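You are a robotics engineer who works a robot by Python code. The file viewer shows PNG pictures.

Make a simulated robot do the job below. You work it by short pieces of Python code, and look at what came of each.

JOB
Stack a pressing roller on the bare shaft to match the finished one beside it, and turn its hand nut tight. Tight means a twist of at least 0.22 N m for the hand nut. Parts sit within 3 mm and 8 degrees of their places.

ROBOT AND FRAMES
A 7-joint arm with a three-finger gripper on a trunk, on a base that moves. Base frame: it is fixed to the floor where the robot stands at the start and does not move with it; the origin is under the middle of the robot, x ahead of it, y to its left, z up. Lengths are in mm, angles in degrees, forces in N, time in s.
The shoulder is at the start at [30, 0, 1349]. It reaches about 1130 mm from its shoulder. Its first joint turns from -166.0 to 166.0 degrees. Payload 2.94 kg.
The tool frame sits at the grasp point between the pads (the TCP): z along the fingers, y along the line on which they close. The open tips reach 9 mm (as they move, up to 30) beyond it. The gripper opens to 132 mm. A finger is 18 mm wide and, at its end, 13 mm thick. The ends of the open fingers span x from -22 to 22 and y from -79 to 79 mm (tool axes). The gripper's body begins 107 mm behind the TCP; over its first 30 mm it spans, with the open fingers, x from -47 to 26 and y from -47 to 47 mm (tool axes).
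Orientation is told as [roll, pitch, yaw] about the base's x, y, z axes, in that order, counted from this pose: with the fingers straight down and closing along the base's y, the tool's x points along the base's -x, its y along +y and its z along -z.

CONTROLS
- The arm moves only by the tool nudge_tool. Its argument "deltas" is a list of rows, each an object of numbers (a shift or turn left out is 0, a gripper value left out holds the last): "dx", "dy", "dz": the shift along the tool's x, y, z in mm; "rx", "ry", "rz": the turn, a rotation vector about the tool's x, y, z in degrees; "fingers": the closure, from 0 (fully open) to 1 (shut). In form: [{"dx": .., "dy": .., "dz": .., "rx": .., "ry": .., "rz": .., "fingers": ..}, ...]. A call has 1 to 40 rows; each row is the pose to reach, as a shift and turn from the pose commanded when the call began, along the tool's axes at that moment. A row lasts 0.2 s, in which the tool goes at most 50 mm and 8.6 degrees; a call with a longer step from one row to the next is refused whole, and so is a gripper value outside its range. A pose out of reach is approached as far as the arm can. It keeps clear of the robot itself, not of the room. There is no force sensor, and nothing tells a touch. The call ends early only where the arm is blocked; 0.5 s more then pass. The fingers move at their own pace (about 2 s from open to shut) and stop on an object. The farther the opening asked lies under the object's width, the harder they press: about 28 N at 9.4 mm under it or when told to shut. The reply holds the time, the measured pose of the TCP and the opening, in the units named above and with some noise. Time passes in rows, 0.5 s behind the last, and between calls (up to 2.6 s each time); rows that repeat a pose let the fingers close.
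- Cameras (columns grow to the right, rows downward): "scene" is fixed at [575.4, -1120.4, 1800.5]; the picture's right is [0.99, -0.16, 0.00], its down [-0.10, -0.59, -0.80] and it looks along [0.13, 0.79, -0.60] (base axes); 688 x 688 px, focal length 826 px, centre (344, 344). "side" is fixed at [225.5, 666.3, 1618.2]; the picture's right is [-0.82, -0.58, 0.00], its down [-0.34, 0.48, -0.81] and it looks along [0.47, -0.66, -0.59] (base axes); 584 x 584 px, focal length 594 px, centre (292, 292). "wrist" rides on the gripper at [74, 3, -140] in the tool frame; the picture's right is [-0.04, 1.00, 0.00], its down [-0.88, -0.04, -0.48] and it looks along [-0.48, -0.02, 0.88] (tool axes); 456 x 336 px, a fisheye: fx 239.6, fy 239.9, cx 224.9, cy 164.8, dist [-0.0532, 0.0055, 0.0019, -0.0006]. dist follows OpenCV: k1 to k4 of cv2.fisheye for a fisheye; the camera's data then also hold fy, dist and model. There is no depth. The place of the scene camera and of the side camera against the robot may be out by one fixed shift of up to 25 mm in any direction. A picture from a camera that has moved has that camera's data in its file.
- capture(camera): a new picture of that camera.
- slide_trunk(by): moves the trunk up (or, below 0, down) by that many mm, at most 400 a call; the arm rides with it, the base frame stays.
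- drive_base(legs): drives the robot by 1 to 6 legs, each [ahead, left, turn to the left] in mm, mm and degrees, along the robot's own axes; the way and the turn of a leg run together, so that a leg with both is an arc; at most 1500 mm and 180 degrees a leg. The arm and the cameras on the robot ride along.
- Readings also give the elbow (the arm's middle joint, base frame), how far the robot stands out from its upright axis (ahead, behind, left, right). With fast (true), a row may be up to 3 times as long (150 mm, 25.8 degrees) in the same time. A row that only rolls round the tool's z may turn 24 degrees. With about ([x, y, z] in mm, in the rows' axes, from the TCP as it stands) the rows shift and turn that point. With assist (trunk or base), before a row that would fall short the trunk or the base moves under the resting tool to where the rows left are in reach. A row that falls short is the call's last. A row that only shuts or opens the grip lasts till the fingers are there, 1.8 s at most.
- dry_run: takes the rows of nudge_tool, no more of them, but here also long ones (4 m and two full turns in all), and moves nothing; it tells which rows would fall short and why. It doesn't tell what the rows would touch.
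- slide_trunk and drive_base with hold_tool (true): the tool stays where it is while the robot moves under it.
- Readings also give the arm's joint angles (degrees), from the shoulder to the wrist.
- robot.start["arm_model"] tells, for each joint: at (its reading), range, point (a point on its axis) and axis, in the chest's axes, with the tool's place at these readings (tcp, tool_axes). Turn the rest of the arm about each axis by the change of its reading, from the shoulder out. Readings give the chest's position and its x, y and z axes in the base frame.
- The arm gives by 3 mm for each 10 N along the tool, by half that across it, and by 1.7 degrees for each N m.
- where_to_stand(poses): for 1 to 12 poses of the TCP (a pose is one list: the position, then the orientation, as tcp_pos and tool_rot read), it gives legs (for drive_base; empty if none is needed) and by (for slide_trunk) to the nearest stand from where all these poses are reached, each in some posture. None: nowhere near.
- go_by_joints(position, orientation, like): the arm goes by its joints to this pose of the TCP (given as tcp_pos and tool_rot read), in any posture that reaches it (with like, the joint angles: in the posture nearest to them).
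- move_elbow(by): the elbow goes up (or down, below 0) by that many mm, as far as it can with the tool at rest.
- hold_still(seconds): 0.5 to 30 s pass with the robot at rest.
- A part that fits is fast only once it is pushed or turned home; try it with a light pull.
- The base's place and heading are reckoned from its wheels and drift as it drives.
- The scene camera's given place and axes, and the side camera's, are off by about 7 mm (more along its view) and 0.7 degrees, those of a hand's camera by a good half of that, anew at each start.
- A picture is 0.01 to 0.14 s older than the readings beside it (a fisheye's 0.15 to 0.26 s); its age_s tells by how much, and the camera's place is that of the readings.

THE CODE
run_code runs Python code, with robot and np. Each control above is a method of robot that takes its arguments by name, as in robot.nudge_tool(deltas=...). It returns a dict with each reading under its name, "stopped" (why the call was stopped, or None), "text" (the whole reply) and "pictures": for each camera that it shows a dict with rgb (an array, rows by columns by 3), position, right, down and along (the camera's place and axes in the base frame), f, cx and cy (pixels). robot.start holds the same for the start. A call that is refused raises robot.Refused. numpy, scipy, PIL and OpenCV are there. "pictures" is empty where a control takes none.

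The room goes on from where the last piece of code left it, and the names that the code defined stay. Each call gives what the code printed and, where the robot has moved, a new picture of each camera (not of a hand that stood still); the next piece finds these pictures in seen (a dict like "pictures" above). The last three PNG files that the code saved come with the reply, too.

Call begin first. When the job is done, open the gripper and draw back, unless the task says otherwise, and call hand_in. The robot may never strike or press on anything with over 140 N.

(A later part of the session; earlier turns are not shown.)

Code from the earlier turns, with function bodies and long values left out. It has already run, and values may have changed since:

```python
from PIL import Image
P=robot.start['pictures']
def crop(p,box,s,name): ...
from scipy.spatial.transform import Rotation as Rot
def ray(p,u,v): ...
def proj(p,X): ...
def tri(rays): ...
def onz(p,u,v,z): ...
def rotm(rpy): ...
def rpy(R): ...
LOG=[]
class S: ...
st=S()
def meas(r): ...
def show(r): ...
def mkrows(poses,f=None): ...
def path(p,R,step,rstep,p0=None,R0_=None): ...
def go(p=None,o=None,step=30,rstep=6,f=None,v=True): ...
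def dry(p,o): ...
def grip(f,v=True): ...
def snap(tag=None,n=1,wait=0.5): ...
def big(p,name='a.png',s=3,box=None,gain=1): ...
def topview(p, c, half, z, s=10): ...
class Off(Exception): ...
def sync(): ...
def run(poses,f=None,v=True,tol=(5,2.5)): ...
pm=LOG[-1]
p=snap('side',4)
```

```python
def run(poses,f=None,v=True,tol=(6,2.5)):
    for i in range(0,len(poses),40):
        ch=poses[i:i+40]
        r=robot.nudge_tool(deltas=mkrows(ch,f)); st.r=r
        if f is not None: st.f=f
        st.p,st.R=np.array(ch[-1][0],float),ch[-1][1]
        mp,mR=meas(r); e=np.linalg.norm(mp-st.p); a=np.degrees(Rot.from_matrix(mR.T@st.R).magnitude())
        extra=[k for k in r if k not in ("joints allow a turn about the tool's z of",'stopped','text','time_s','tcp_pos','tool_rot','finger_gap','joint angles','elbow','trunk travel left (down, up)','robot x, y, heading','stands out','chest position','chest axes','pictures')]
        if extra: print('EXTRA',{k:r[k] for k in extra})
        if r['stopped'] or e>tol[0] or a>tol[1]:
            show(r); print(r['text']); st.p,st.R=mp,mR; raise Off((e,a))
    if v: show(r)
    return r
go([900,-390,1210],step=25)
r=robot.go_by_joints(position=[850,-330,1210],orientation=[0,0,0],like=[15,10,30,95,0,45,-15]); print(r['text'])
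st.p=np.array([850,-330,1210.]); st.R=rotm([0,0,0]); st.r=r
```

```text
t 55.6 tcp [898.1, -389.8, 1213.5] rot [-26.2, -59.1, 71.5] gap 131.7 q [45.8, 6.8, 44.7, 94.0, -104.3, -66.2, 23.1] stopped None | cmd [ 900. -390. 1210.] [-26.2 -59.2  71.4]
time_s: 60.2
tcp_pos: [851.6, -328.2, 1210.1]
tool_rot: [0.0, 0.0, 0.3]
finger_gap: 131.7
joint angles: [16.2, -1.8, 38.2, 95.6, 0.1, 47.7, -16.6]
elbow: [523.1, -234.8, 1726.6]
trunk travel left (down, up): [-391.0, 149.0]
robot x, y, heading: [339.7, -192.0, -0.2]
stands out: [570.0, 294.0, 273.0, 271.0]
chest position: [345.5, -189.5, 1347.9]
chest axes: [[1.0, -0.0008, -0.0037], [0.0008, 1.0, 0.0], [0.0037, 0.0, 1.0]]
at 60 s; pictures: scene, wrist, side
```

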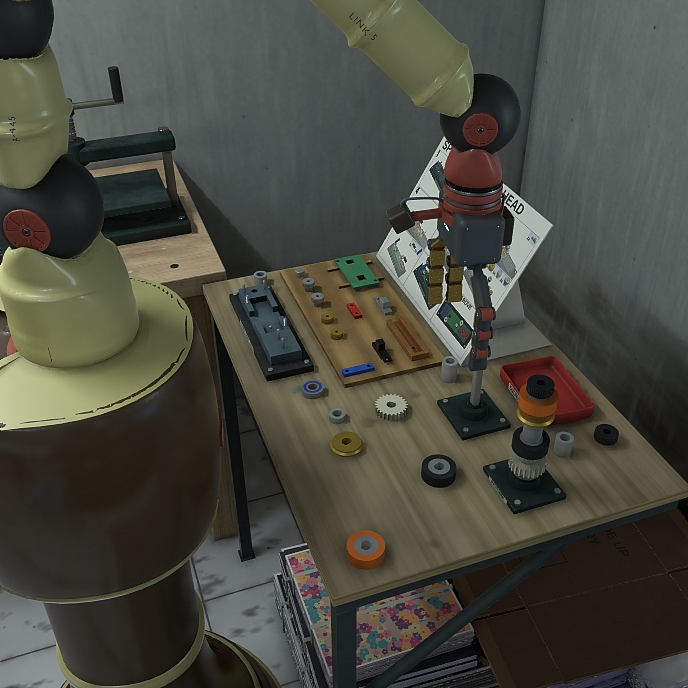

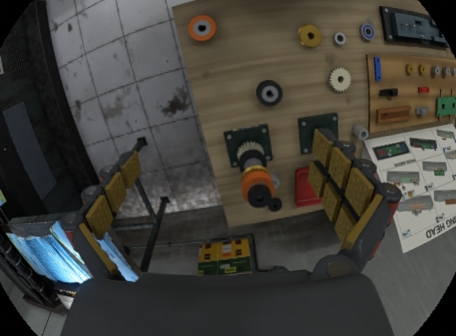

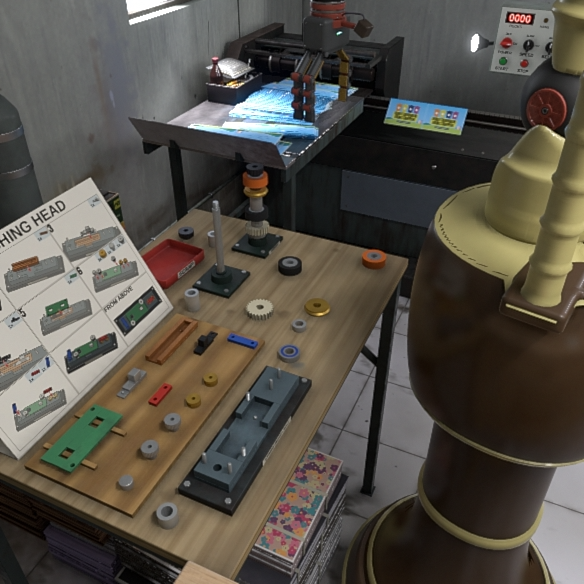

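```python
from scipy.optimize import least_squares
from scipy import ndimage as ndi
for i,p in enumerate(LOG):
    Rc=np.stack([p['right'],p['down'],p['along']],1)
    print(i,p['tag'],p['R'].T@(p['position']-p['tcp']),Rot.from_matrix(p['R'].T@Rc).as_rotvec(degrees=True))
pb=LOG[2]
scr=[onz(pb,u/3-.33,v/3-.33,876) for u,v in [(601,108),(748,79),(773,198),(631,226),(440,156),(471,268)]]
scr+= [onz(LOG[1],342/3-.33,252/3-.33,876)]
scr.append(scr[6]+scr[5]-scr[4]); scr=np.array(scr); print(scr)
def blob(p,uv,w=6):
    g=p['rgb'].astype(float).mean(2); u,v=np.round(uv).astype(int)
    if u<12 or v<8 or u>443 or v>265: return None
    gs=ndi.gaussian_filter(g,1.5)-ndi.gaussian_filter(g,4)
    sub=gs[v-w:v+w+1,u-w:u+w+1]; j=np.unravel_index(sub.argmax(),sub.shape); v+=j[0]-w; u+=j[1]-w
    k=5
    if v-k<0: return None
    s=g[v-k:v+k+1,u-k:u+k+1]; yy,xx=np.mgrid[-k:k+1,-k:k+1]; rr=np.hypot(xx,yy)
    ring=s[(rr>4.2)&(rr<5.3)]; bg=np.median(ring); pk=np.percentile(s[rr<2],50)
    if pk-bg<25 or np.percentile(ring,80)-bg>0.3*(pk-bg): return None
    wt=np.clip((s-bg)/(pk-bg)-0.25,0,.5)*(rr<4.6)
    return np.array([u+(wt*xx).sum()/wt.sum(),v+(wt*yy).sum()/wt.sum()])
obs=[]
for i,p in enumerate(LOG[:9]):
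    o=[]
    for j,X in enumerate(scr):
        b=blob(p,proj(p,X))
        if b is not None: obs.append((i,j,b)); o.append((j,(b-proj(p,X)).round(1).tolist()))
    print(i,o)
```

```text
0 ov [  72.04    1.38 -140.78] [-21.94 -22.79  90.49]
1 shaft [  73.44    4.38 -140.18] [-21.84 -22.78  90.59]
2 shaft [  73.14    2.88 -140.78] [-21.89 -22.87  90.62]
3 cal [  72.94    1.48 -141.38] [-22.01 -22.72  90.51]
4 cal [  72.27    3.92 -141.73] [-21.75 -22.81  90.37]
5 cal [  73.75    2.05 -140.78] [-21.97 -23.    90.46]
6 cal [  72.27    2.15 -139.9 ] [-21.83 -22.89  90.46]
7 cal [  74.6     1.93 -141.7 ] [-21.92 -22.95  90.44]
8 cal [  73.62    1.75 -141.31] [-21.99 -22.77  90.41]
9 side [  72.59    3.64 -141.65] [-21.87 -22.7   90.19]
10 side [  73.56    3.93 -140.33] [-21.96 -22.77  90.34]
11 side [  72.06    2.99 -142.53] [-22.   -22.86  90.37]
[[ 941.16 -155.42  876.  ]
 [ 928.55  -80.3   876.  ]
 [ 993.61  -69.5   876.  ]
 [1006.3  -143.61  876.  ]
 [ 956.48 -243.03  876.  ]
 [1021.41 -231.8   876.  ]
 [ 966.86 -316.82  876.  ]
 [1031.79 -305.59  876.  ]]
0 [(0, [-2.8, -2.2]), (1, [-2.6, -2.6]), (3, [-2.7, -1.9]), (4, [-3.1, -2.3]), (5, [-2.9, -1.9]), (6, [-3.5, -0.6])]
1 [(0, [0.6, -1.2]), (1, [0.4, -1.2]), (2, [0.5, -1.3]), (3, [0.2, -1.4]), (4, [0.3, -1.3]), (5, [0.3, -1.3]), (6, [-0.2, 0.3])]
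2 [(0, [0.2, 0.1]), (1, [-0.0, -0.2]), (2, [0.1, -0.1]), (3, [-0.2, -0.0]), (4, [-0.2, -0.1]), (5, [-0.2, -0.1]), (6, [-1.1, 1.2])]
3 [(0, [-0.9, -0.8]), (1, [-1.1, -1.3]), (2, [-0.7, -1.4]), (3, [-1.3, -1.1]), (4, [-1.3, -1.0]), (5, [-1.1, -0.8]), (6, [-1.6, 0.6])]
4 [(0, [2.0, -0.3]), (1, [1.9, -0.5]), (3, [1.6, -0.6]), (4, [1.8, -0.5]), (5, [1.7, -0.3]), (6, [0.1, 0.5])]
5 [(0, [1.7, 2.1]), (1, [1.6, 1.5]), (2, [1.7, 1.8]), (3, [1.9, 1.4]), (4, [2.1, 1.9]), (5, [1.9, 1.7])]
6 [(0, [-3.7, 0.2]), (1, [-4.1, 0.2]), (2, [-3.7, -0.2]), (3, [-4.0, 0.2]), (4, [-3.8, 0.2]), (5, [-3.7, 0.1]), (6, [7.6, -2.1])]
7 [(0, [-3.5, 1.9]), (1, [-3.6, 2.1]), (2, [-3.5, 1.6]), (3, [-3.4, 2.0]), (4, [-3.3, 1.8]), (5, [-3.3, 1.6])]
8 [(0, [-1.6, -0.2]), (1, [-1.4, -0.4]), (4, [-2.0, -0.2]), (6, [-2.3, 1.4])]
at 60 s; pictures: none, as the robot has not moved
```

```python
obs=[o for o in obs if not (o[0]==6 and o[1]==6)]
Rc0=Rot.from_rotvec([-21.92,-22.82,90.45],degrees=True).as_matrix(); tc0=np.array([73.2,2.6,-141])
def camfrom(p,x,mode):
    q=dict(p)
    if mode=='cam':
        Rc=np.stack([p['right'],p['down'],p['along']],1); u,s,vt=np.linalg.svd(Rc); Rc=u@vt
        Rt=Rc@Rc0.T; pos=p['position']+Rt@x[:3]
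    elif mode=='tcp':
        Rt=p['R']; Rc=Rt@Rc0; pos=p['tcp']+Rt@(tc0+x[:3])
    elif mode=='cmd':
        Rt=p['cR']; Rc=Rt@Rc0; pos=p['cp']+Rt@(tc0+x[:3])
    Rc=Rc@Rot.from_rotvec(x[3:6],degrees=True).as_matrix()
    q['position']=pos; q['right'],q['down'],q['along']=Rc.T
    return q
for mode in ('cam','tcp','cmd'):
    def res(x):
        cs={i:camfrom(LOG[i],x,mode) for i in set(o[0] for o in obs)}; X=x[6:].reshape(-1,3)
        return np.concatenate([proj(cs[i],X[j])-b for i,j,b in obs]+[x[:3]/20,x[3:6]/2])
    s=least_squares(res,np.r_[np.zeros(6),scr[:7].ravel()])
    print(mode,np.sqrt(np.mean(s.fun**2)),s.x[:6]); print(s.x[6:].reshape(-1,3))
    rr=s.fun[:-6].reshape(-1,2); ii=np.array([o[0] for o in obs]); print([rr[ii==i].mean(0).round(2).tolist() for i in range(9)])
```

```text
cam 0.2978390699027158 [  6.98   0.59 -10.51  -0.26   0.47  -0.69]
[[ 935.82 -154.95  873.43]
 [ 921.36  -77.78  873.1 ]
 [ 988.58  -65.23  873.05]
 [1002.84 -142.34  873.52]
 [ 952.64 -245.65  873.76]
 [1019.65 -232.9   874.11]
 [ 966.74 -322.33  875.7 ]]
[[0.16, -0.02], [-0.41, 0.45], [0.47, -0.03], [-0.05, -0.25], [-0.34, -0.33], [-0.06, 0.02], [0.38, -0.15], [-0.35, 0.31], [0.31, -0.03]]
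tcp 0.22667803485443797 [  7.24  -7.43 -10.74  -0.36   1.15   0.44]
[[ 936.32 -155.56  876.24]
 [ 922.8   -78.72  876.93]
 [ 989.61  -67.09  877.58]
 [1003.   -143.87  876.95]
 [ 952.03 -245.88  875.38]
 [1018.73 -234.01  876.13]
 [ 965.52 -322.49  875.22]]
[[0.16, 0.11], [0.14, 0.06], [0.1, 0.02], [0.01, -0.01], [0.04, -0.19], [-0.21, -0.29], [0.12, 0.28], [-0.47, 0.02], [0.07, -0.03]]
cmd 0.32787701628513544 [ 5.54 -5.2  -5.86 -0.26  1.05 -0.03]
[[ 936.76 -155.91  874.29]
 [ 922.94  -79.9   874.25]
 [ 988.77  -68.09  876.3 ]
 [1002.44 -143.85  875.89]
 [ 952.8  -245.09  874.08]
 [1018.51 -232.71  875.33]
 [ 966.67 -320.99  874.15]]
[[0.13, 0.11], [0.13, 0.11], [-0.06, 0.19], [-0.34, -0.31], [0.37, -0.17], [-0.47, -0.31], [0.29, 0.23], [-0.47, 0.2], [0.71, -0.04]]
at 60 s; pictures: none, as the robot has not moved
```

```python
go([1000,-125,1150],[0,0,10])
go([1035,-105,1100]); p=snap('shaft',4); ims=[p['rgb']]
go([1035,-105,1050],step=15); p=snap('shaft',4); ims.append(p['rgb']); big(p,'a.png')
```

```text
t 63.3 tcp [1000.6, -125.6, 1151.0] rot [-0.1, 0.0, 9.9] gap 131.7 q [-6.0, 20.0, 34.3, 75.6, -0.1, 49.9, -3.9] stopped None | cmd [1000. -125. 1150.] [ 0.  0. 10.]
t 64.4 tcp [1034.3, -104.4, 1100.4] rot [-0.2, 0.1, 9.8] gap 131.7 q [-7.4, 28.6, 33.5, 69.0, -0.1, 48.7, -2.4] stopped None | cmd [1035. -105. 1100.] [ 0.  0. 10.]
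t 66.3 tcp [1035.0, -104.6, 1049.4] rot [-0.1, 0.0, 9.8] gap 131.7 q [-7.4, 32.2, 35.0, 68.0, -0.1, 44.6, -2.4] stopped None | cmd [1035. -105. 1050.] [ 0.  0. 10.]
at 67 s; pictures: scene, wrist, side, a.png
```

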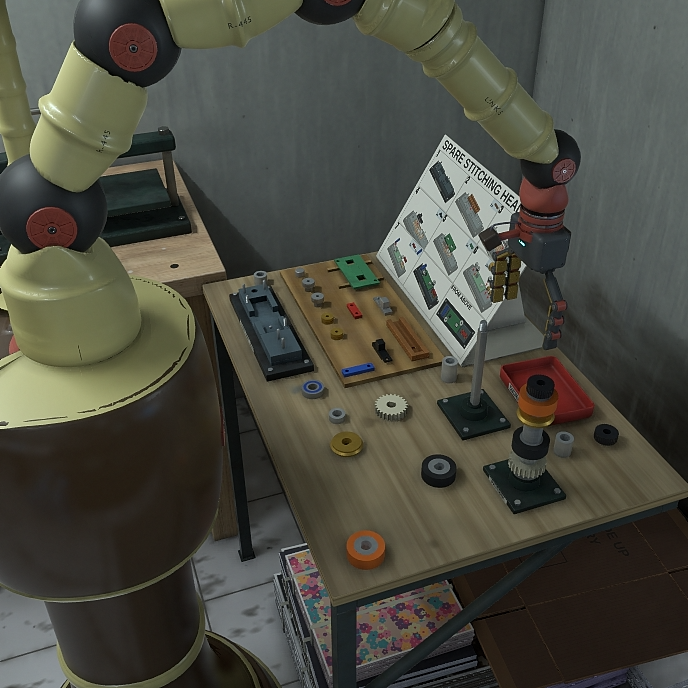

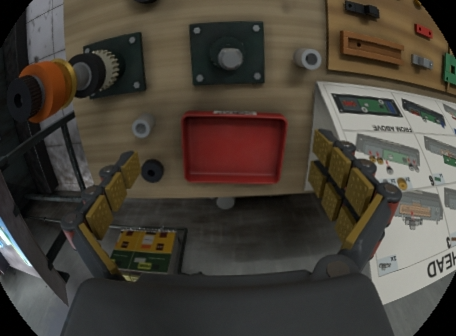

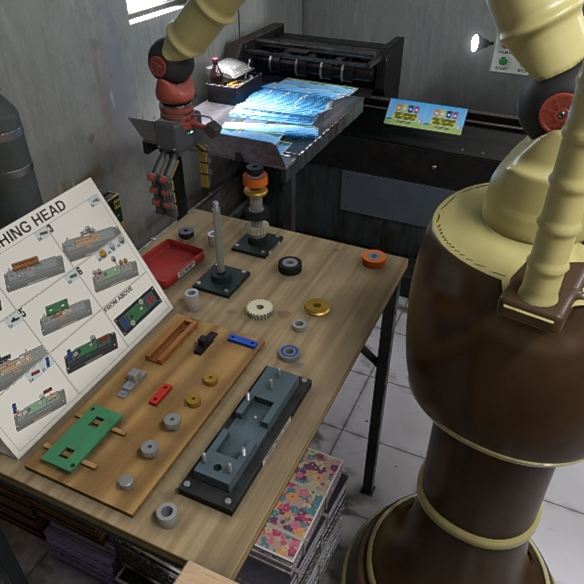

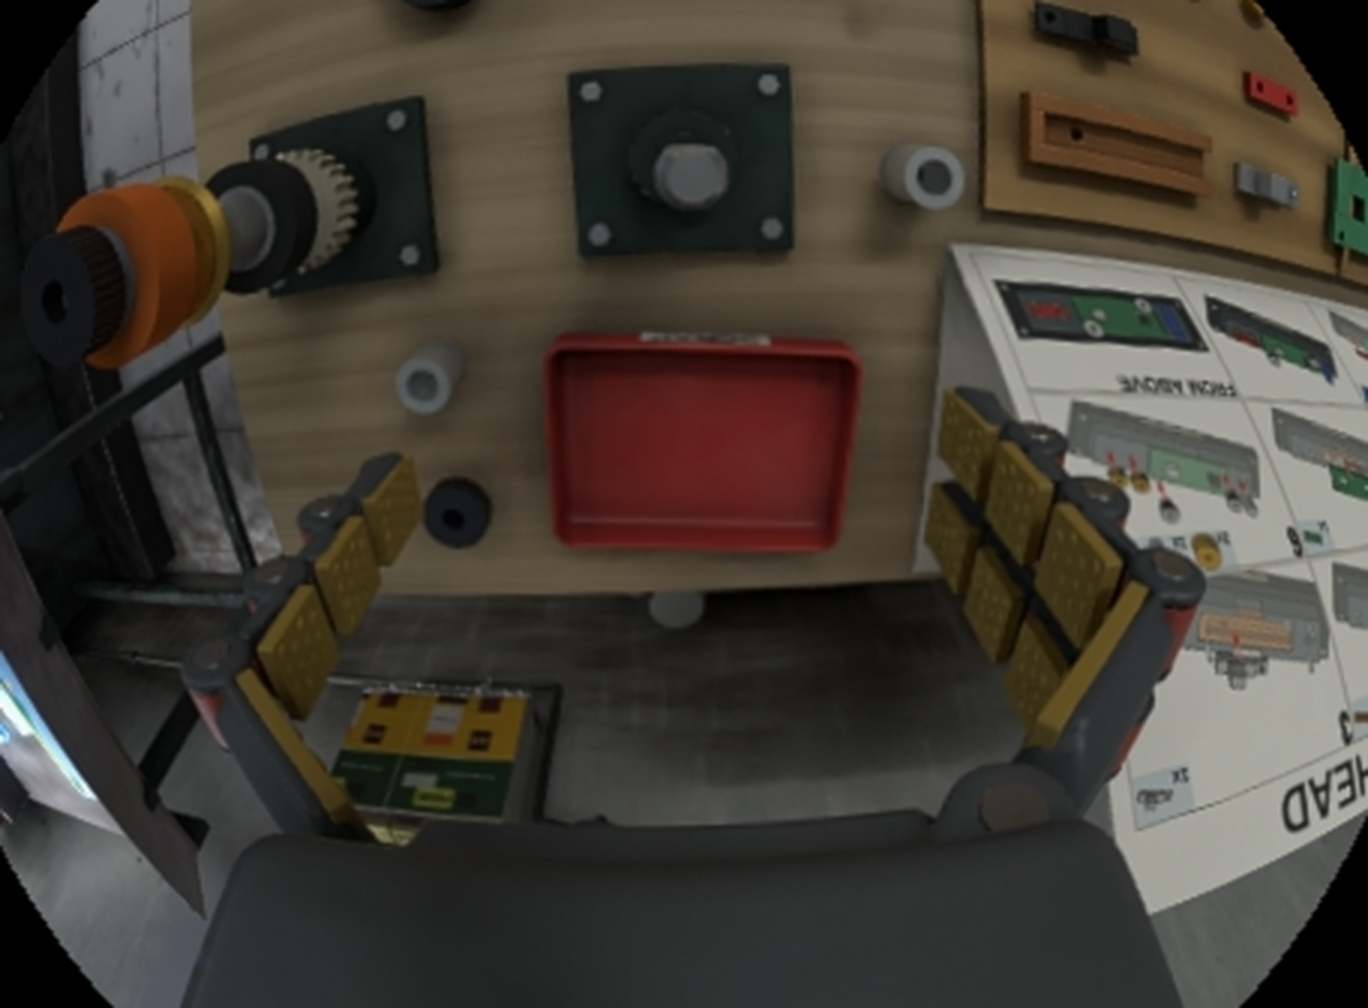

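```python
go([1035,-105,1000],step=10); p=snap('shaft',4); big(p,'a.png',9,(180,10,280,110))
def screws(p,js=range(4)):
    q=camfrom(p,xc,'tcp'); return [blob(p,proj(q,SX[j])) for j in js]
mode='tcp'; s=least_squares(res,np.r_[np.zeros(6),scr[:7].ravel()]); xc=s.x[:6]; SX=s.x[6:].reshape(-1,3)
base=st.p.copy()
for d in [(0,0,0),(1,0,0),(2,0,0),(3,0,0),(3,1,0),(3,2,0),(3,3,0),(2,2,0),(1,1,0),(0,0,0),(0,0,0)]:
    go(base+d,v=False); p=snap('small',2); b=screws(p)
    print(d,p['tcp']-base,rpy(p['R']),p['position']-base,np.mean([x for x in b if x is not None],0),sum(x is not None for x in b))
```

```text
t 68.4 tcp [1034.9, -104.4, 1000.1] rot [-0.1, 0.0, 9.8] gap 131.7 q [-7.4, 36.5, 36.1, 66.1, -0.1, 41.1, -2.4] stopped None | cmd [1035. -105. 1000.] [ 0.  0. 10.]
(0, 0, 0) [0.  0.6 0. ] [-0.1  0.   9.8] [-71.6  -9.  139.9] [227.58  53.58] 4
(1, 0, 0) [ 1.7 -0.1 -1.4] [-0.1  0.   9.8] [-70.8  -9.1 140.9] [228.43  52.89] 4
(2, 0, 0) [ 1.8  0.1 -1.3] [-0.1  0.   9.8] [-70.7  -8.9 141. ] [228.14  52.72] 4
(3, 0, 0) [ 1.9  0.5 -0.5] [-0.1  0.   9.8] [-70.5  -8.3 141.3] [228.3  51.9] 4
(3, 1, 0) [ 2.   0.6 -0.8] [-0.1  0.   9.8] [-69.4  -7.7 141.5] [227.21  51.58] 4
(3, 2, 0) [2.8 2.9 0.5] [-0.1  0.   9.8] [-69.9  -6.8 141.5] [226.26  51.17] 4
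(3, 3, 0) [ 3.4  2.5 -0.6] [-0.1  0.   9.8] [-69.8  -6.2 140.9] [226.11  50.99] 4
(2, 2, 0) [1.5 1.8 1.1] [-0.1  0.   9.8] [-70.6  -7.3 141.2] [226.45  51.94] 4
(1, 1, 0) [0.5 2.6 0.3] [-0.1  0.   9.8] [-71.8  -6.8 142.7] [226.81  52.88] 4
(0, 0, 0) [-0.8  0.3  0.4] [-0.1  0.   9.8] [-73.5  -8.3 141.6] [227.98  53.98] 4
(0, 0, 0) [-0.8  0.3  0.4] [-0.1  0.   9.8] [-73.5  -8.3 141.6] [227.9   53.95] 4
at 80 s; pictures: scene, wrist, side, a.png
```

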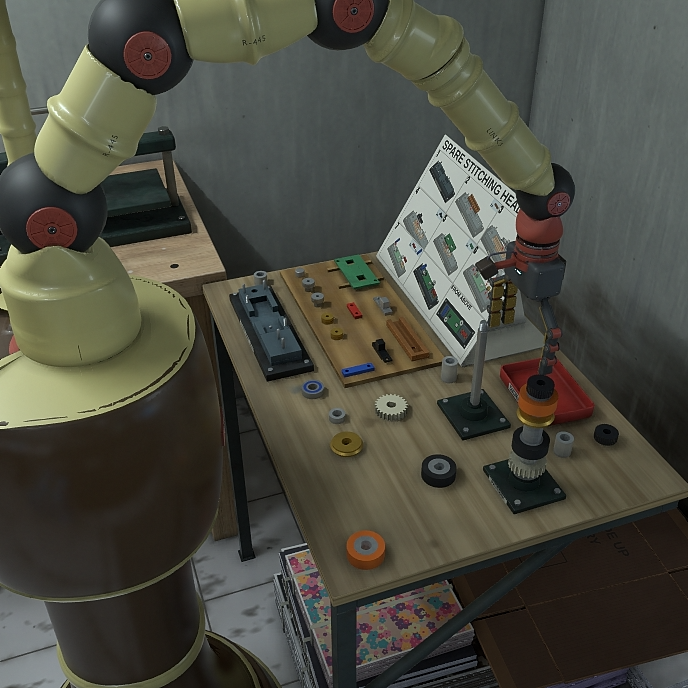

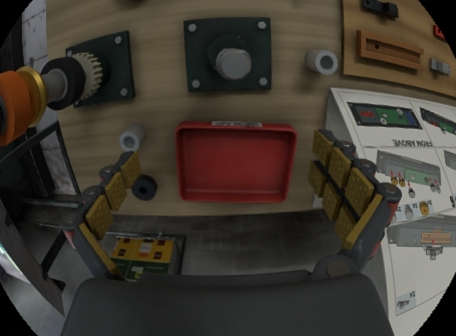

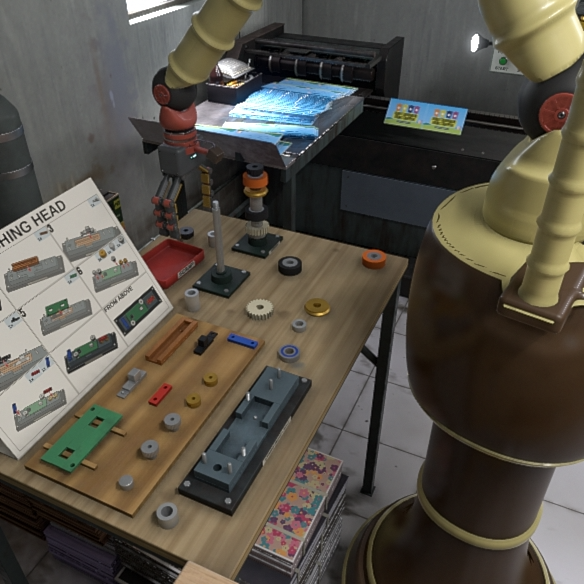

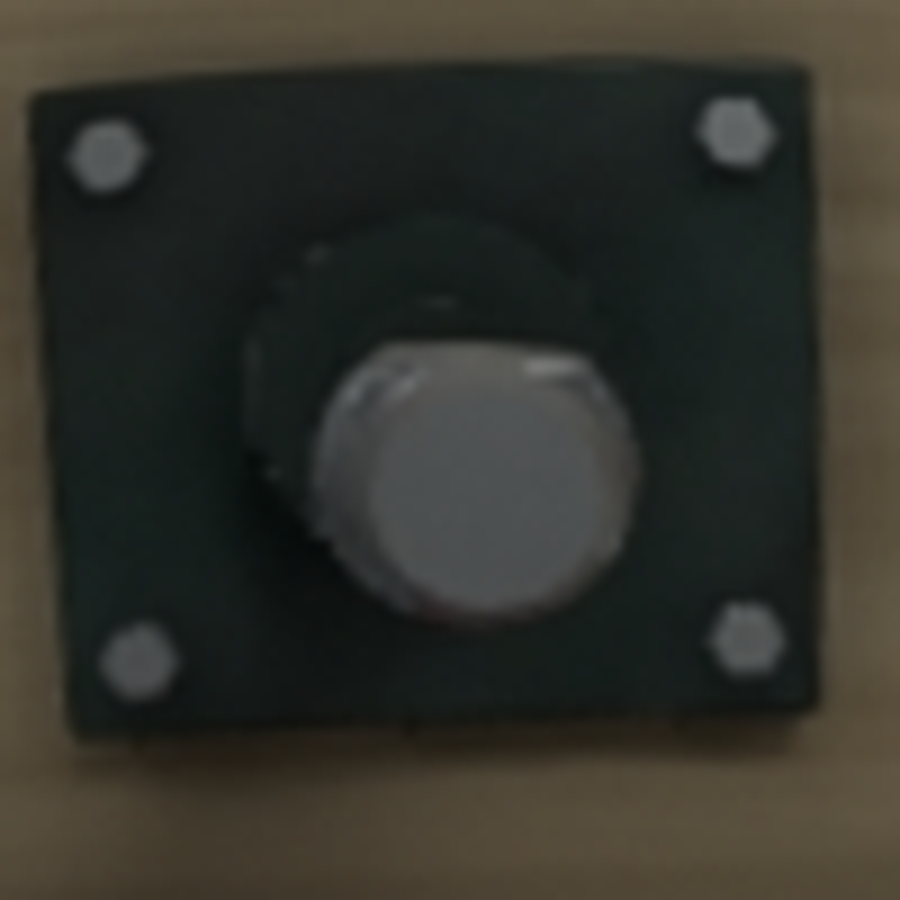

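```python
go([1035,-105,1120],step=20)
go([850,-200,1120],[0,0,0])
go([800,-250,1000],[0,0,0])
G=[]
for f in (0,.3,.5,.6,.7,.8,1):
    grip(f,v=False); p=snap('grip',2); 
    p['scene']=robot.capture(camera='scene')['pictures']['scene']; p['side']=robot.capture(camera='side')['pictures']['side']
    G.append(p); print(f,p['gap'],p['tcp'])
im=np.vstack([np.hstack([G[i]['rgb'][100:290,50:410] for i in r_]) for r_ in ((0,1),(2,4),(5,6))])
Image.fromarray(im).resize((1440,1140),Image.LANCZOS).save('a.png')
u,v=proj(G[0]['side'],G[0]['tcp']).astype(int)
im=np.vstack([np.hstack([G[i]['side']['rgb'][v-55:v+30,u-50:u+50] for i in r_]) for r_ in ((0,1,2),(4,5,6))])
Image.fromarray(im).resize((1500,850),Image.LANCZOS).save('b.png')
u,v=proj(G[0]['scene'],G[0]['tcp']).astype(int)
im=np.vstack([np.hstack([G[i]['scene']['rgb'][v-75:v+55,u-50:u+50] for i in r_]) for r_ in ((0,1,2),(4,5,6))])
Image.fromarray(im).resize((1200,1040),Image.LANCZOS).save('c.png')
```

```text
t 81.3 tcp [1034.3, -105.2, 1119.5] rot [-0.1, 0.0, 9.8] gap 131.7 q [-7.3, 27.3, 32.5, 69.7, -0.1, 50.2, -2.5] stopped None | cmd [1035. -105. 1120.] [ 0.  0. 10.]
t 83.2 tcp [851.2, -200.8, 1120.6] rot [0.2, -0.1, 0.1] gap 131.7 q [1.4, 2.3, 43.1, 98.6, 0.5, 35.7, -2.0] stopped None | cmd [ 850. -200. 1120.] [0. 0. 0.]
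t 85.3 tcp [802.3, -249.2, 1000.8] rot [0.2, -0.1, 0.0] gap 131.7 q [8.1, 8.6, 51.7, 99.6, 0.7, 19.9, -8.9] stopped None | cmd [ 800. -250. 1000.] [ 0.  0. -0.]
0 131.7 [ 802.2 -249.1 1000.9]
0.3 92.2 [ 802.1 -249.5 1000.4]
0.5 65.9 [ 802.2 -249.3 1000.5]
0.6 52.7 [ 802.2 -249.6 1001.1]
0.7 40.0 [ 802.3 -249.  1000.6]
0.8 26.1 [ 802.2 -249.4 1001.1]
1 0.1 [ 800.8 -250.9 1001. ]
at 95 s; pictures: scene, wrist, side, a.png, b.png, c.png
```

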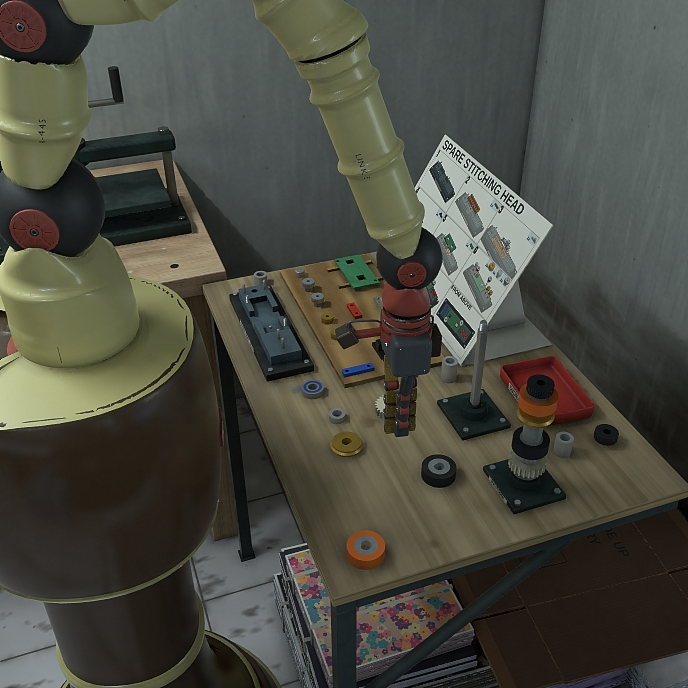

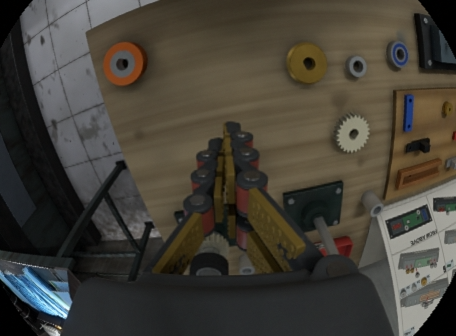

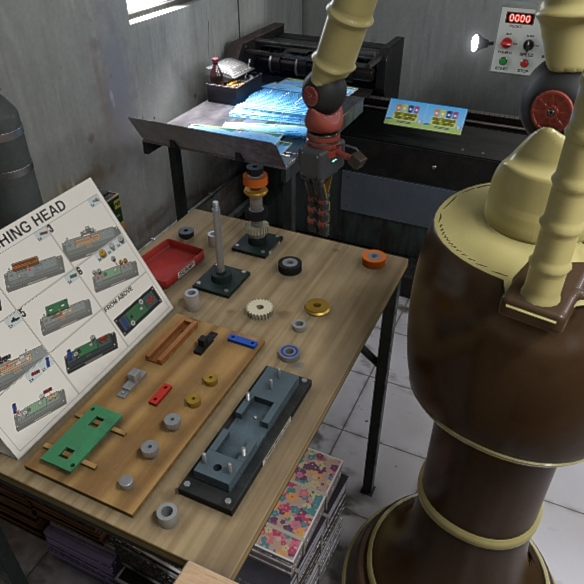

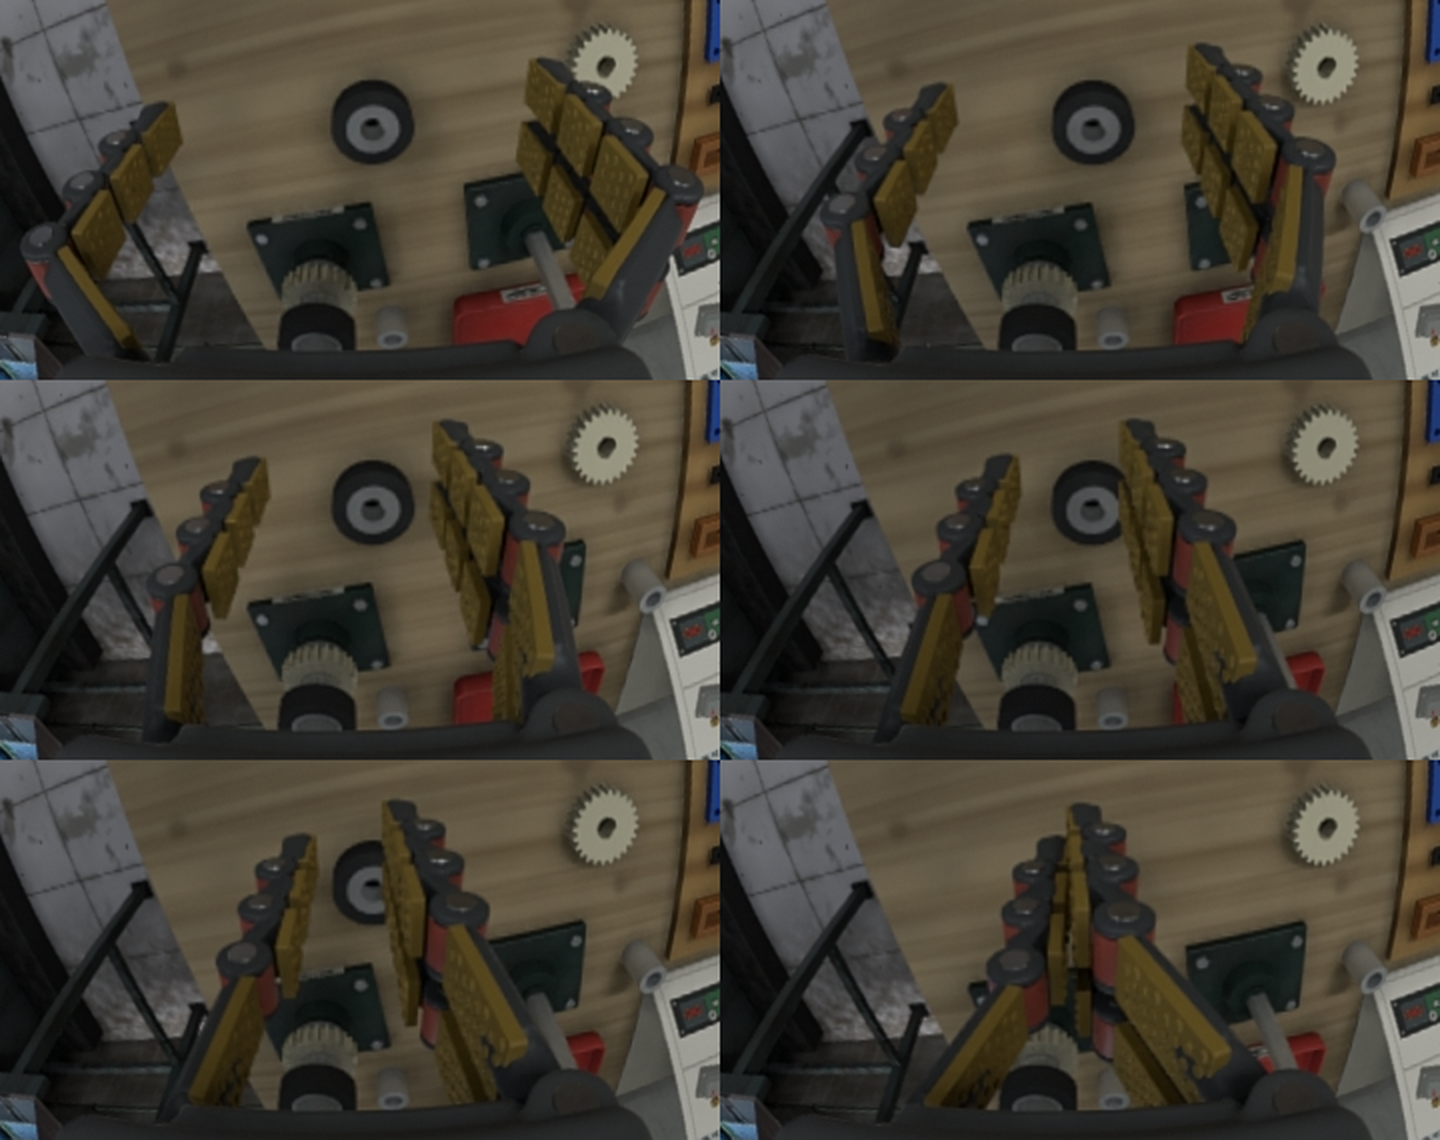

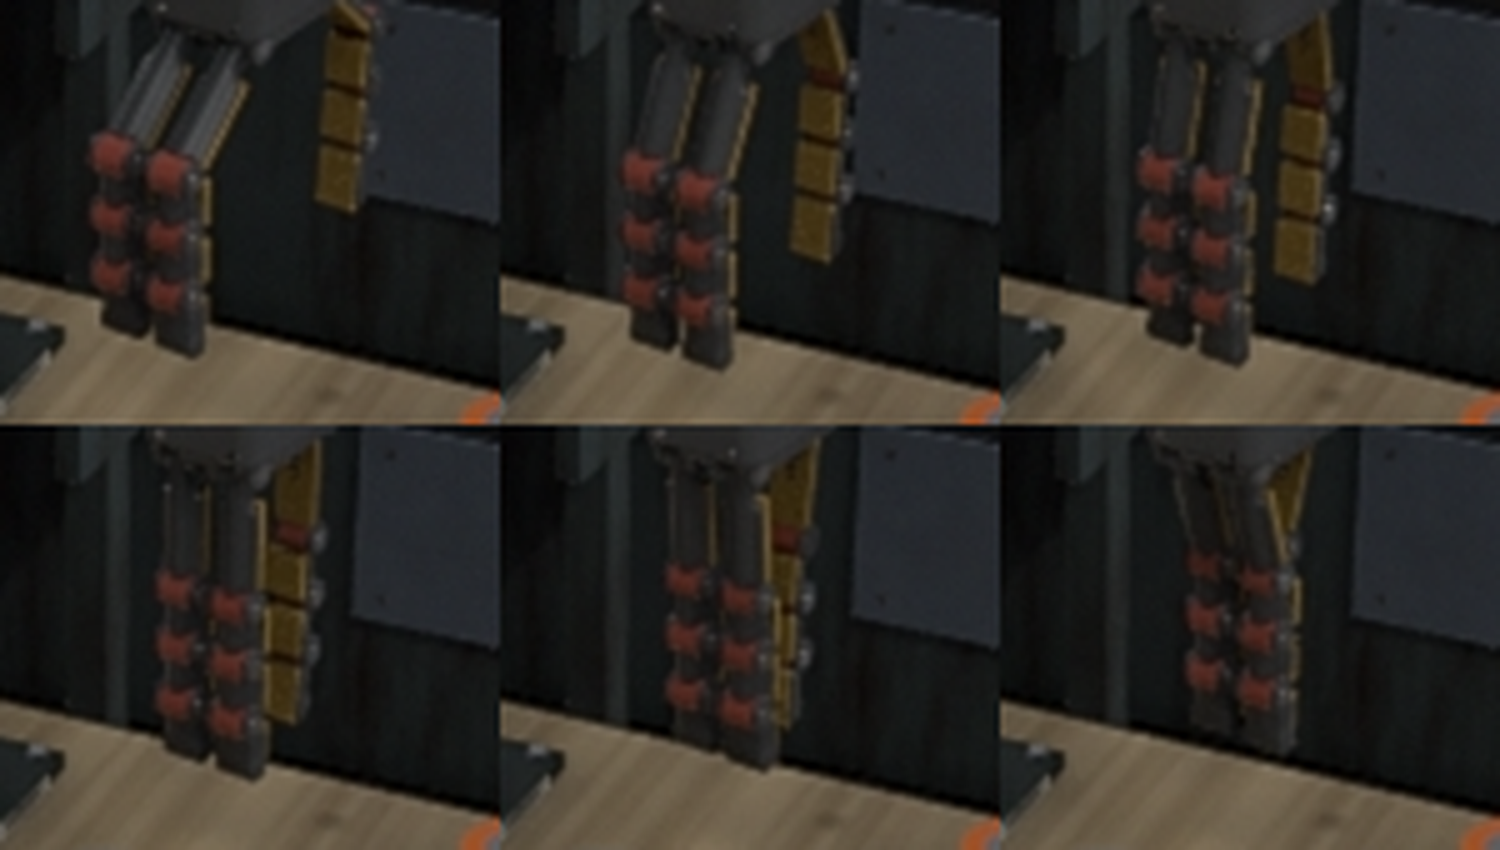

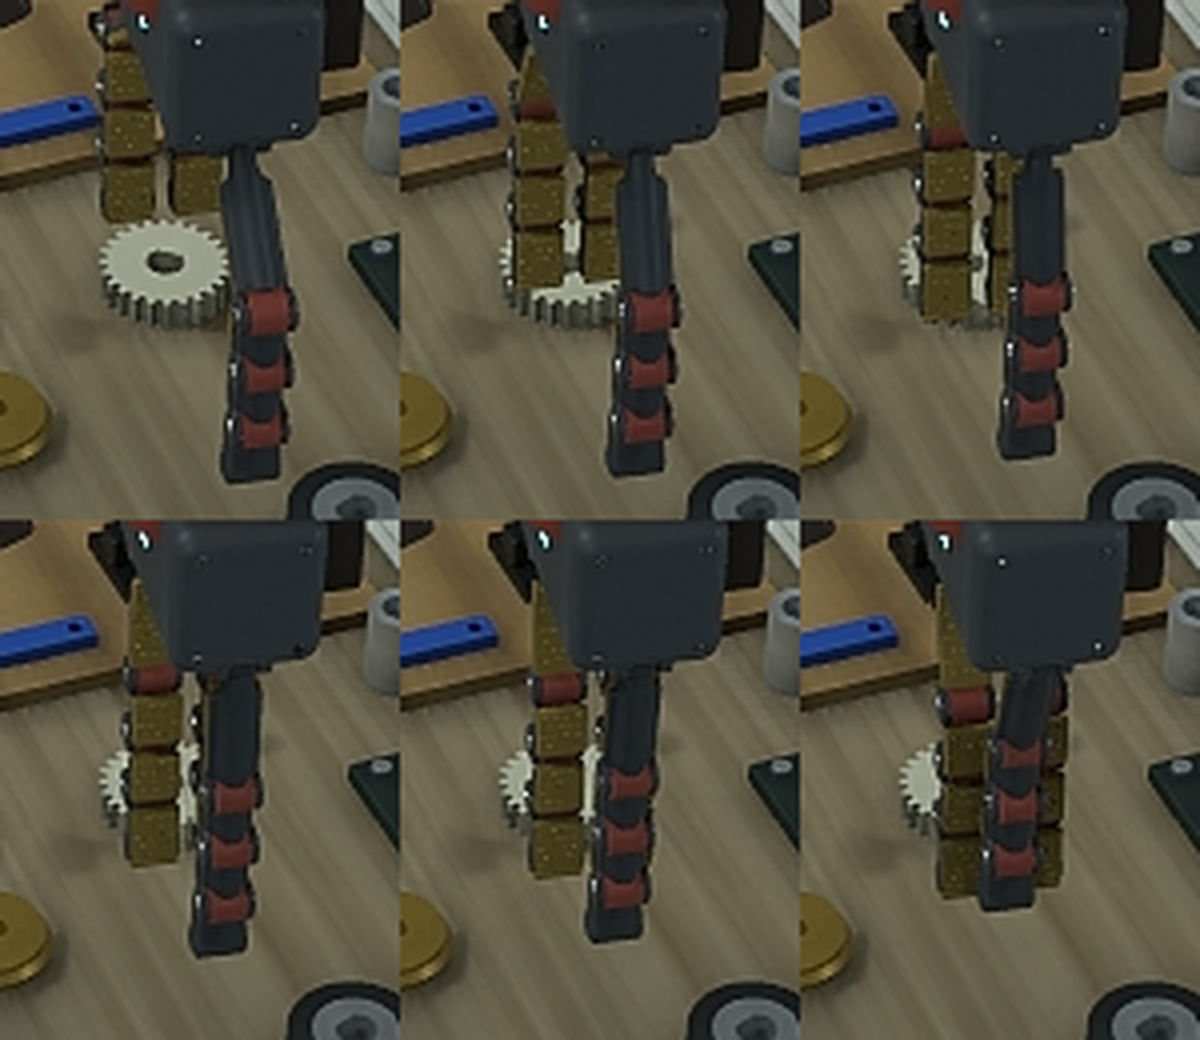

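```python
def axdist(p,u,v,c=(342,-192)):
    o,d=ray(p,u,v); n=d[:2]/np.linalg.norm(d[:2]); t=(np.array(c)-o[:2])@n/np.linalg.norm(d[:2]); X=o+t*d
    return np.linalg.norm(X[:2]-c),X
for u,v in [(408,350),(412,290),(428,225),(422,405),(430,450)]: print(axdist(P['side'],u,v))
for u,v in [(222,430),(215,360),(205,540)]: print(axdist(P['scene'],u,v))
pw=G[0]
a=onz(pw,86,33,863); b=onz(pw,165,0,863); print(a,b)
a=np.array([668,-440]); b=np.array([523,368]); t=(b-a)/np.linalg.norm(b-a); print('edge dist',abs(np.cross(np.r_[t,0],np.r_[np.array([342,-192])-a,0])[2]))
```

```text
(np.float64(195.2011766961962), array([ 524.53, -122.83,  892.88]))
(np.float64(203.7059685688351), array([ 531.75, -117.9 , 1028.23]))
(np.float64(193.85051423944367), array([ 523.38, -123.6 , 1154.35]))
(np.float64(152.7684666941252), array([ 487.38, -145.08,  751.96]))
(np.float64(120.39418407588903), array([ 457.89, -159.38,  623.  ]))
(np.float64(201.27465554286914), array([ 543.16, -185.07,  950.61]))
(np.float64(203.21569268303276), array([ 545.11, -185.42, 1084.3 ]))
(np.float64(151.58480269089407), array([ 493.01, -178.79,  701.19]))
[ 680.14 -421.99  863.  ] [ 661.43 -312.66  863.  ]
edge dist 277.0690008936151
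at 95 s; pictures: none, as the robot has not moved
```

```python
go([800,-250,1050],f=0.35)
r=robot.slide_trunk(by=-200,hold_tool=True); print(r['text']); sync()
go([800,-250,1050],[0,0,0])
for pp in ([707,-11,893],[647,365,893],[1160,-205,900],[732,-370,893],[962,-110,1130]):
    print(pp); dry(pp,[0,0,0])
```

```text
t 96.3 tcp [799.4, -250.6, 1050.1] rot [-0.2, 0.2, 0.1] gap 71.8 q [8.0, 3.5, 48.7, 102.6, -0.3, 25.2, -8.0] stopped None | cmd [ 800. -250. 1050.] [ 0.  0. -0.]
time_s: 102.2
tcp_pos: [801.7, -248.9, 1051.2]
tool_rot: [-0.2, 0.2, 0.1]
finger_gap: 86.0
joint angles: [7.9, -14.3, 42.6, 101.6, -0.2, 50.0, -8.0]
elbow: [459.6, -204.9, 1555.4]
trunk travel left (down, up): [-212.0, 328.0]
robot x, y, heading: [339.6, -192.0, -0.2]
stands out: [517.0, 294.0, 274.0, 271.0]
chest position: [344.2, -189.8, 1159.7]
chest axes: [[1.0, -0.0008, -0.0029], [0.0008, 1.0, -0.0006], [0.0029, 0.0006, 1.0]]
t 103.2 tcp [800.4, -250.9, 1051.4] rot [0.1, -0.3, -0.3] gap 86.0 q [8.2, -14.6, 42.7, 101.9, 0.4, 49.6, -8.2] stopped None | cmd [ 800. -250. 1050.] [-0.  0. -0.]
[707, -11, 893]
every row is in reach
[647, 365, 893]
every row is in reach
[1160, -205, 900]
every row is in reach
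[732, -370, 893]
every row is in reach
[962, -110, 1130]
every row is in reach
at 103 s; pictures: scene, wrist, side
```

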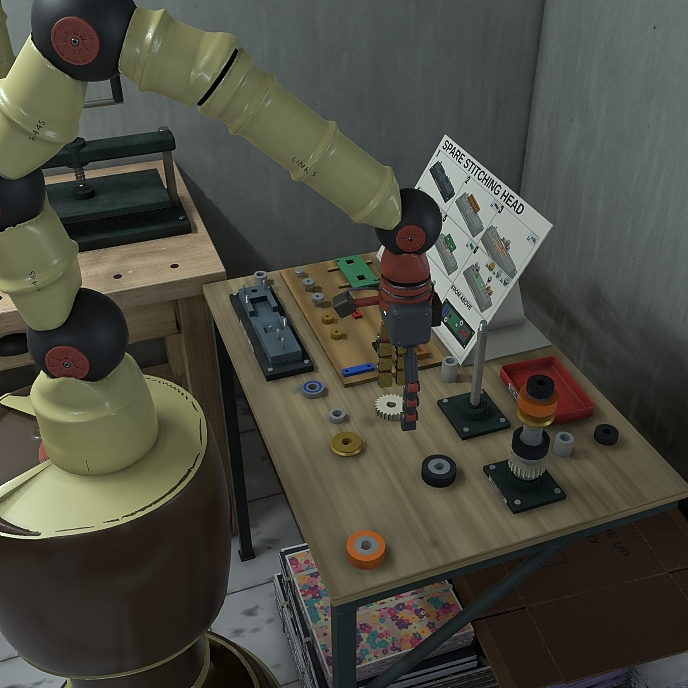

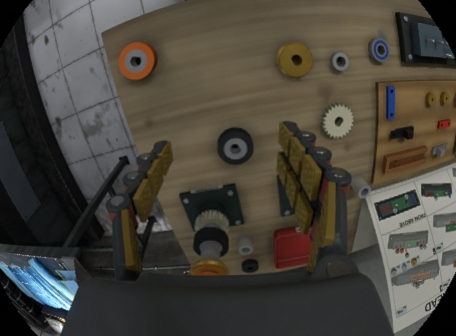

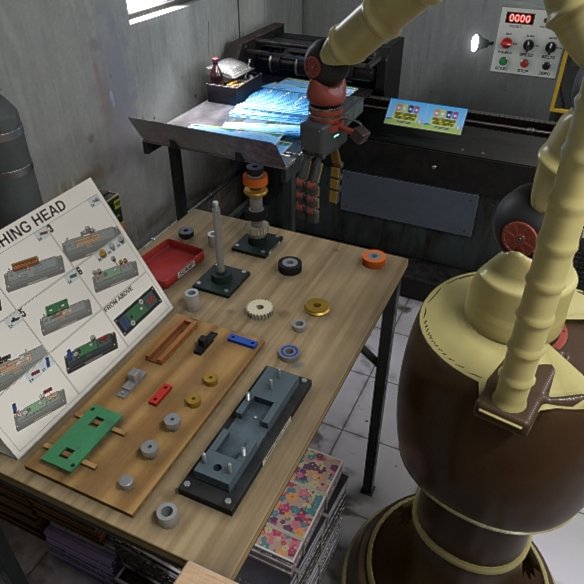

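```python
V={}
def vw(name,pos,yaw):
    go(pos,[0,0,yaw],step=25); p=snap(name,4); V.setdefault(name,[]).append(p); return p
vw('orange',[804,-371,940],0)
vw('brass',[812,-159,935],0)
vw('bearing',[785,-55,945],0)
go([800,-130,960],[0,0,0])
vw('gear',[829,-151,935],-90)
go([822,-250,960],[0,0,-100])
vw('black',[820,-291,940],-135)
go([800,-250,1000],[0,0,0])
C={'orange':(734,-368,884),'brass':(742,-156,876),'bearing':(707,-13,875),'gear':(832,-81,879),'black':(872,-243,884)}
ims=[topview(camfrom(V[k][0],xc,'tcp'),c,36,c[2],6) for k,c in C.items()]; ims.append(topview(camfrom(V['bearing'][0],xc,'tcp'),(738,-88),36,876,6))
Image.fromarray(np.vstack([np.hstack(ims[:3]),np.hstack(ims[3:])])).save('a.png')
im=np.vstack([np.hstack([V[k][0]['rgb'] for k in r_]) for r_ in (('orange','brass'),('bearing','gear'))])
Image.fromarray(im).resize((1368,1008),Image.LANCZOS).save('b.png')
```

```text
t 105.2 tcp [804.1, -371.8, 942.3] rot [0.2, -0.3, -0.3] gap 86.0 q [23.0, -3.1, 48.5, 96.4, 0.8, 37.9, -23.3] stopped None | cmd [ 804. -371.  940.] [0. 0. 0.]
t 108.1 tcp [813.9, -157.7, 935.5] rot [0.0, -0.3, -0.3] gap 86.0 q [-4.1, -5.6, 49.1, 100.7, 0.3, 35.3, 4.1] stopped None | cmd [ 812. -159.  935.] [0. 0. 0.]
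t 110.1 tcp [787.5, -54.3, 945.5] rot [0.0, -0.3, -0.3] gap 86.0 q [-18.1, -7.0, 48.3, 102.1, -0.1, 36.1, 18.4] stopped None | cmd [785. -55. 945.] [0. 0. 0.]
t 111.6 tcp [799.1, -129.7, 961.0] rot [0.4, -0.2, -0.2] gap 86.0 q [-7.7, -8.4, 47.1, 103.0, 0.7, 37.8, 7.5] stopped None | cmd [ 800. -130.  960.] [0. 0. 0.]
t 115.1 tcp [829.0, -150.4, 936.0] rot [-0.1, 0.2, -90.2] gap 86.0 q [-4.8, -2.9, 46.8, 98.9, 0.5, 37.0, 94.5] stopped None | cmd [ 829. -151.  935.] [  0.   0. -90.]
t 117.0 tcp [821.2, -249.7, 960.8] rot [0.3, 0.2, -99.9] gap 86.0 q [7.8, -5.4, 45.3, 100.6, 0.5, 39.1, 91.8] stopped None | cmd [ 822. -250.  960.] [   0.    0. -100.]
t 119.0 tcp [820.3, -290.2, 941.3] rot [-0.2, 0.5, -135.2] gap 86.0 q [13.0, -3.0, 46.0, 99.5, 0.8, 37.2, 121.5] stopped None | cmd [ 820. -291.  940.] [   0.    0. -135.]
t 124.7 tcp [800.1, -249.6, 1001.1] rot [0.3, -0.1, 0.1] gap 86.0 q [8.1, -10.0, 42.0, 104.7, 0.4, 43.0, -8.4] stopped None | cmd [ 800. -250. 1000.] [ 0.  0. -0.]
at 125 s; pictures: scene, wrist, side, a.png, b.png
```

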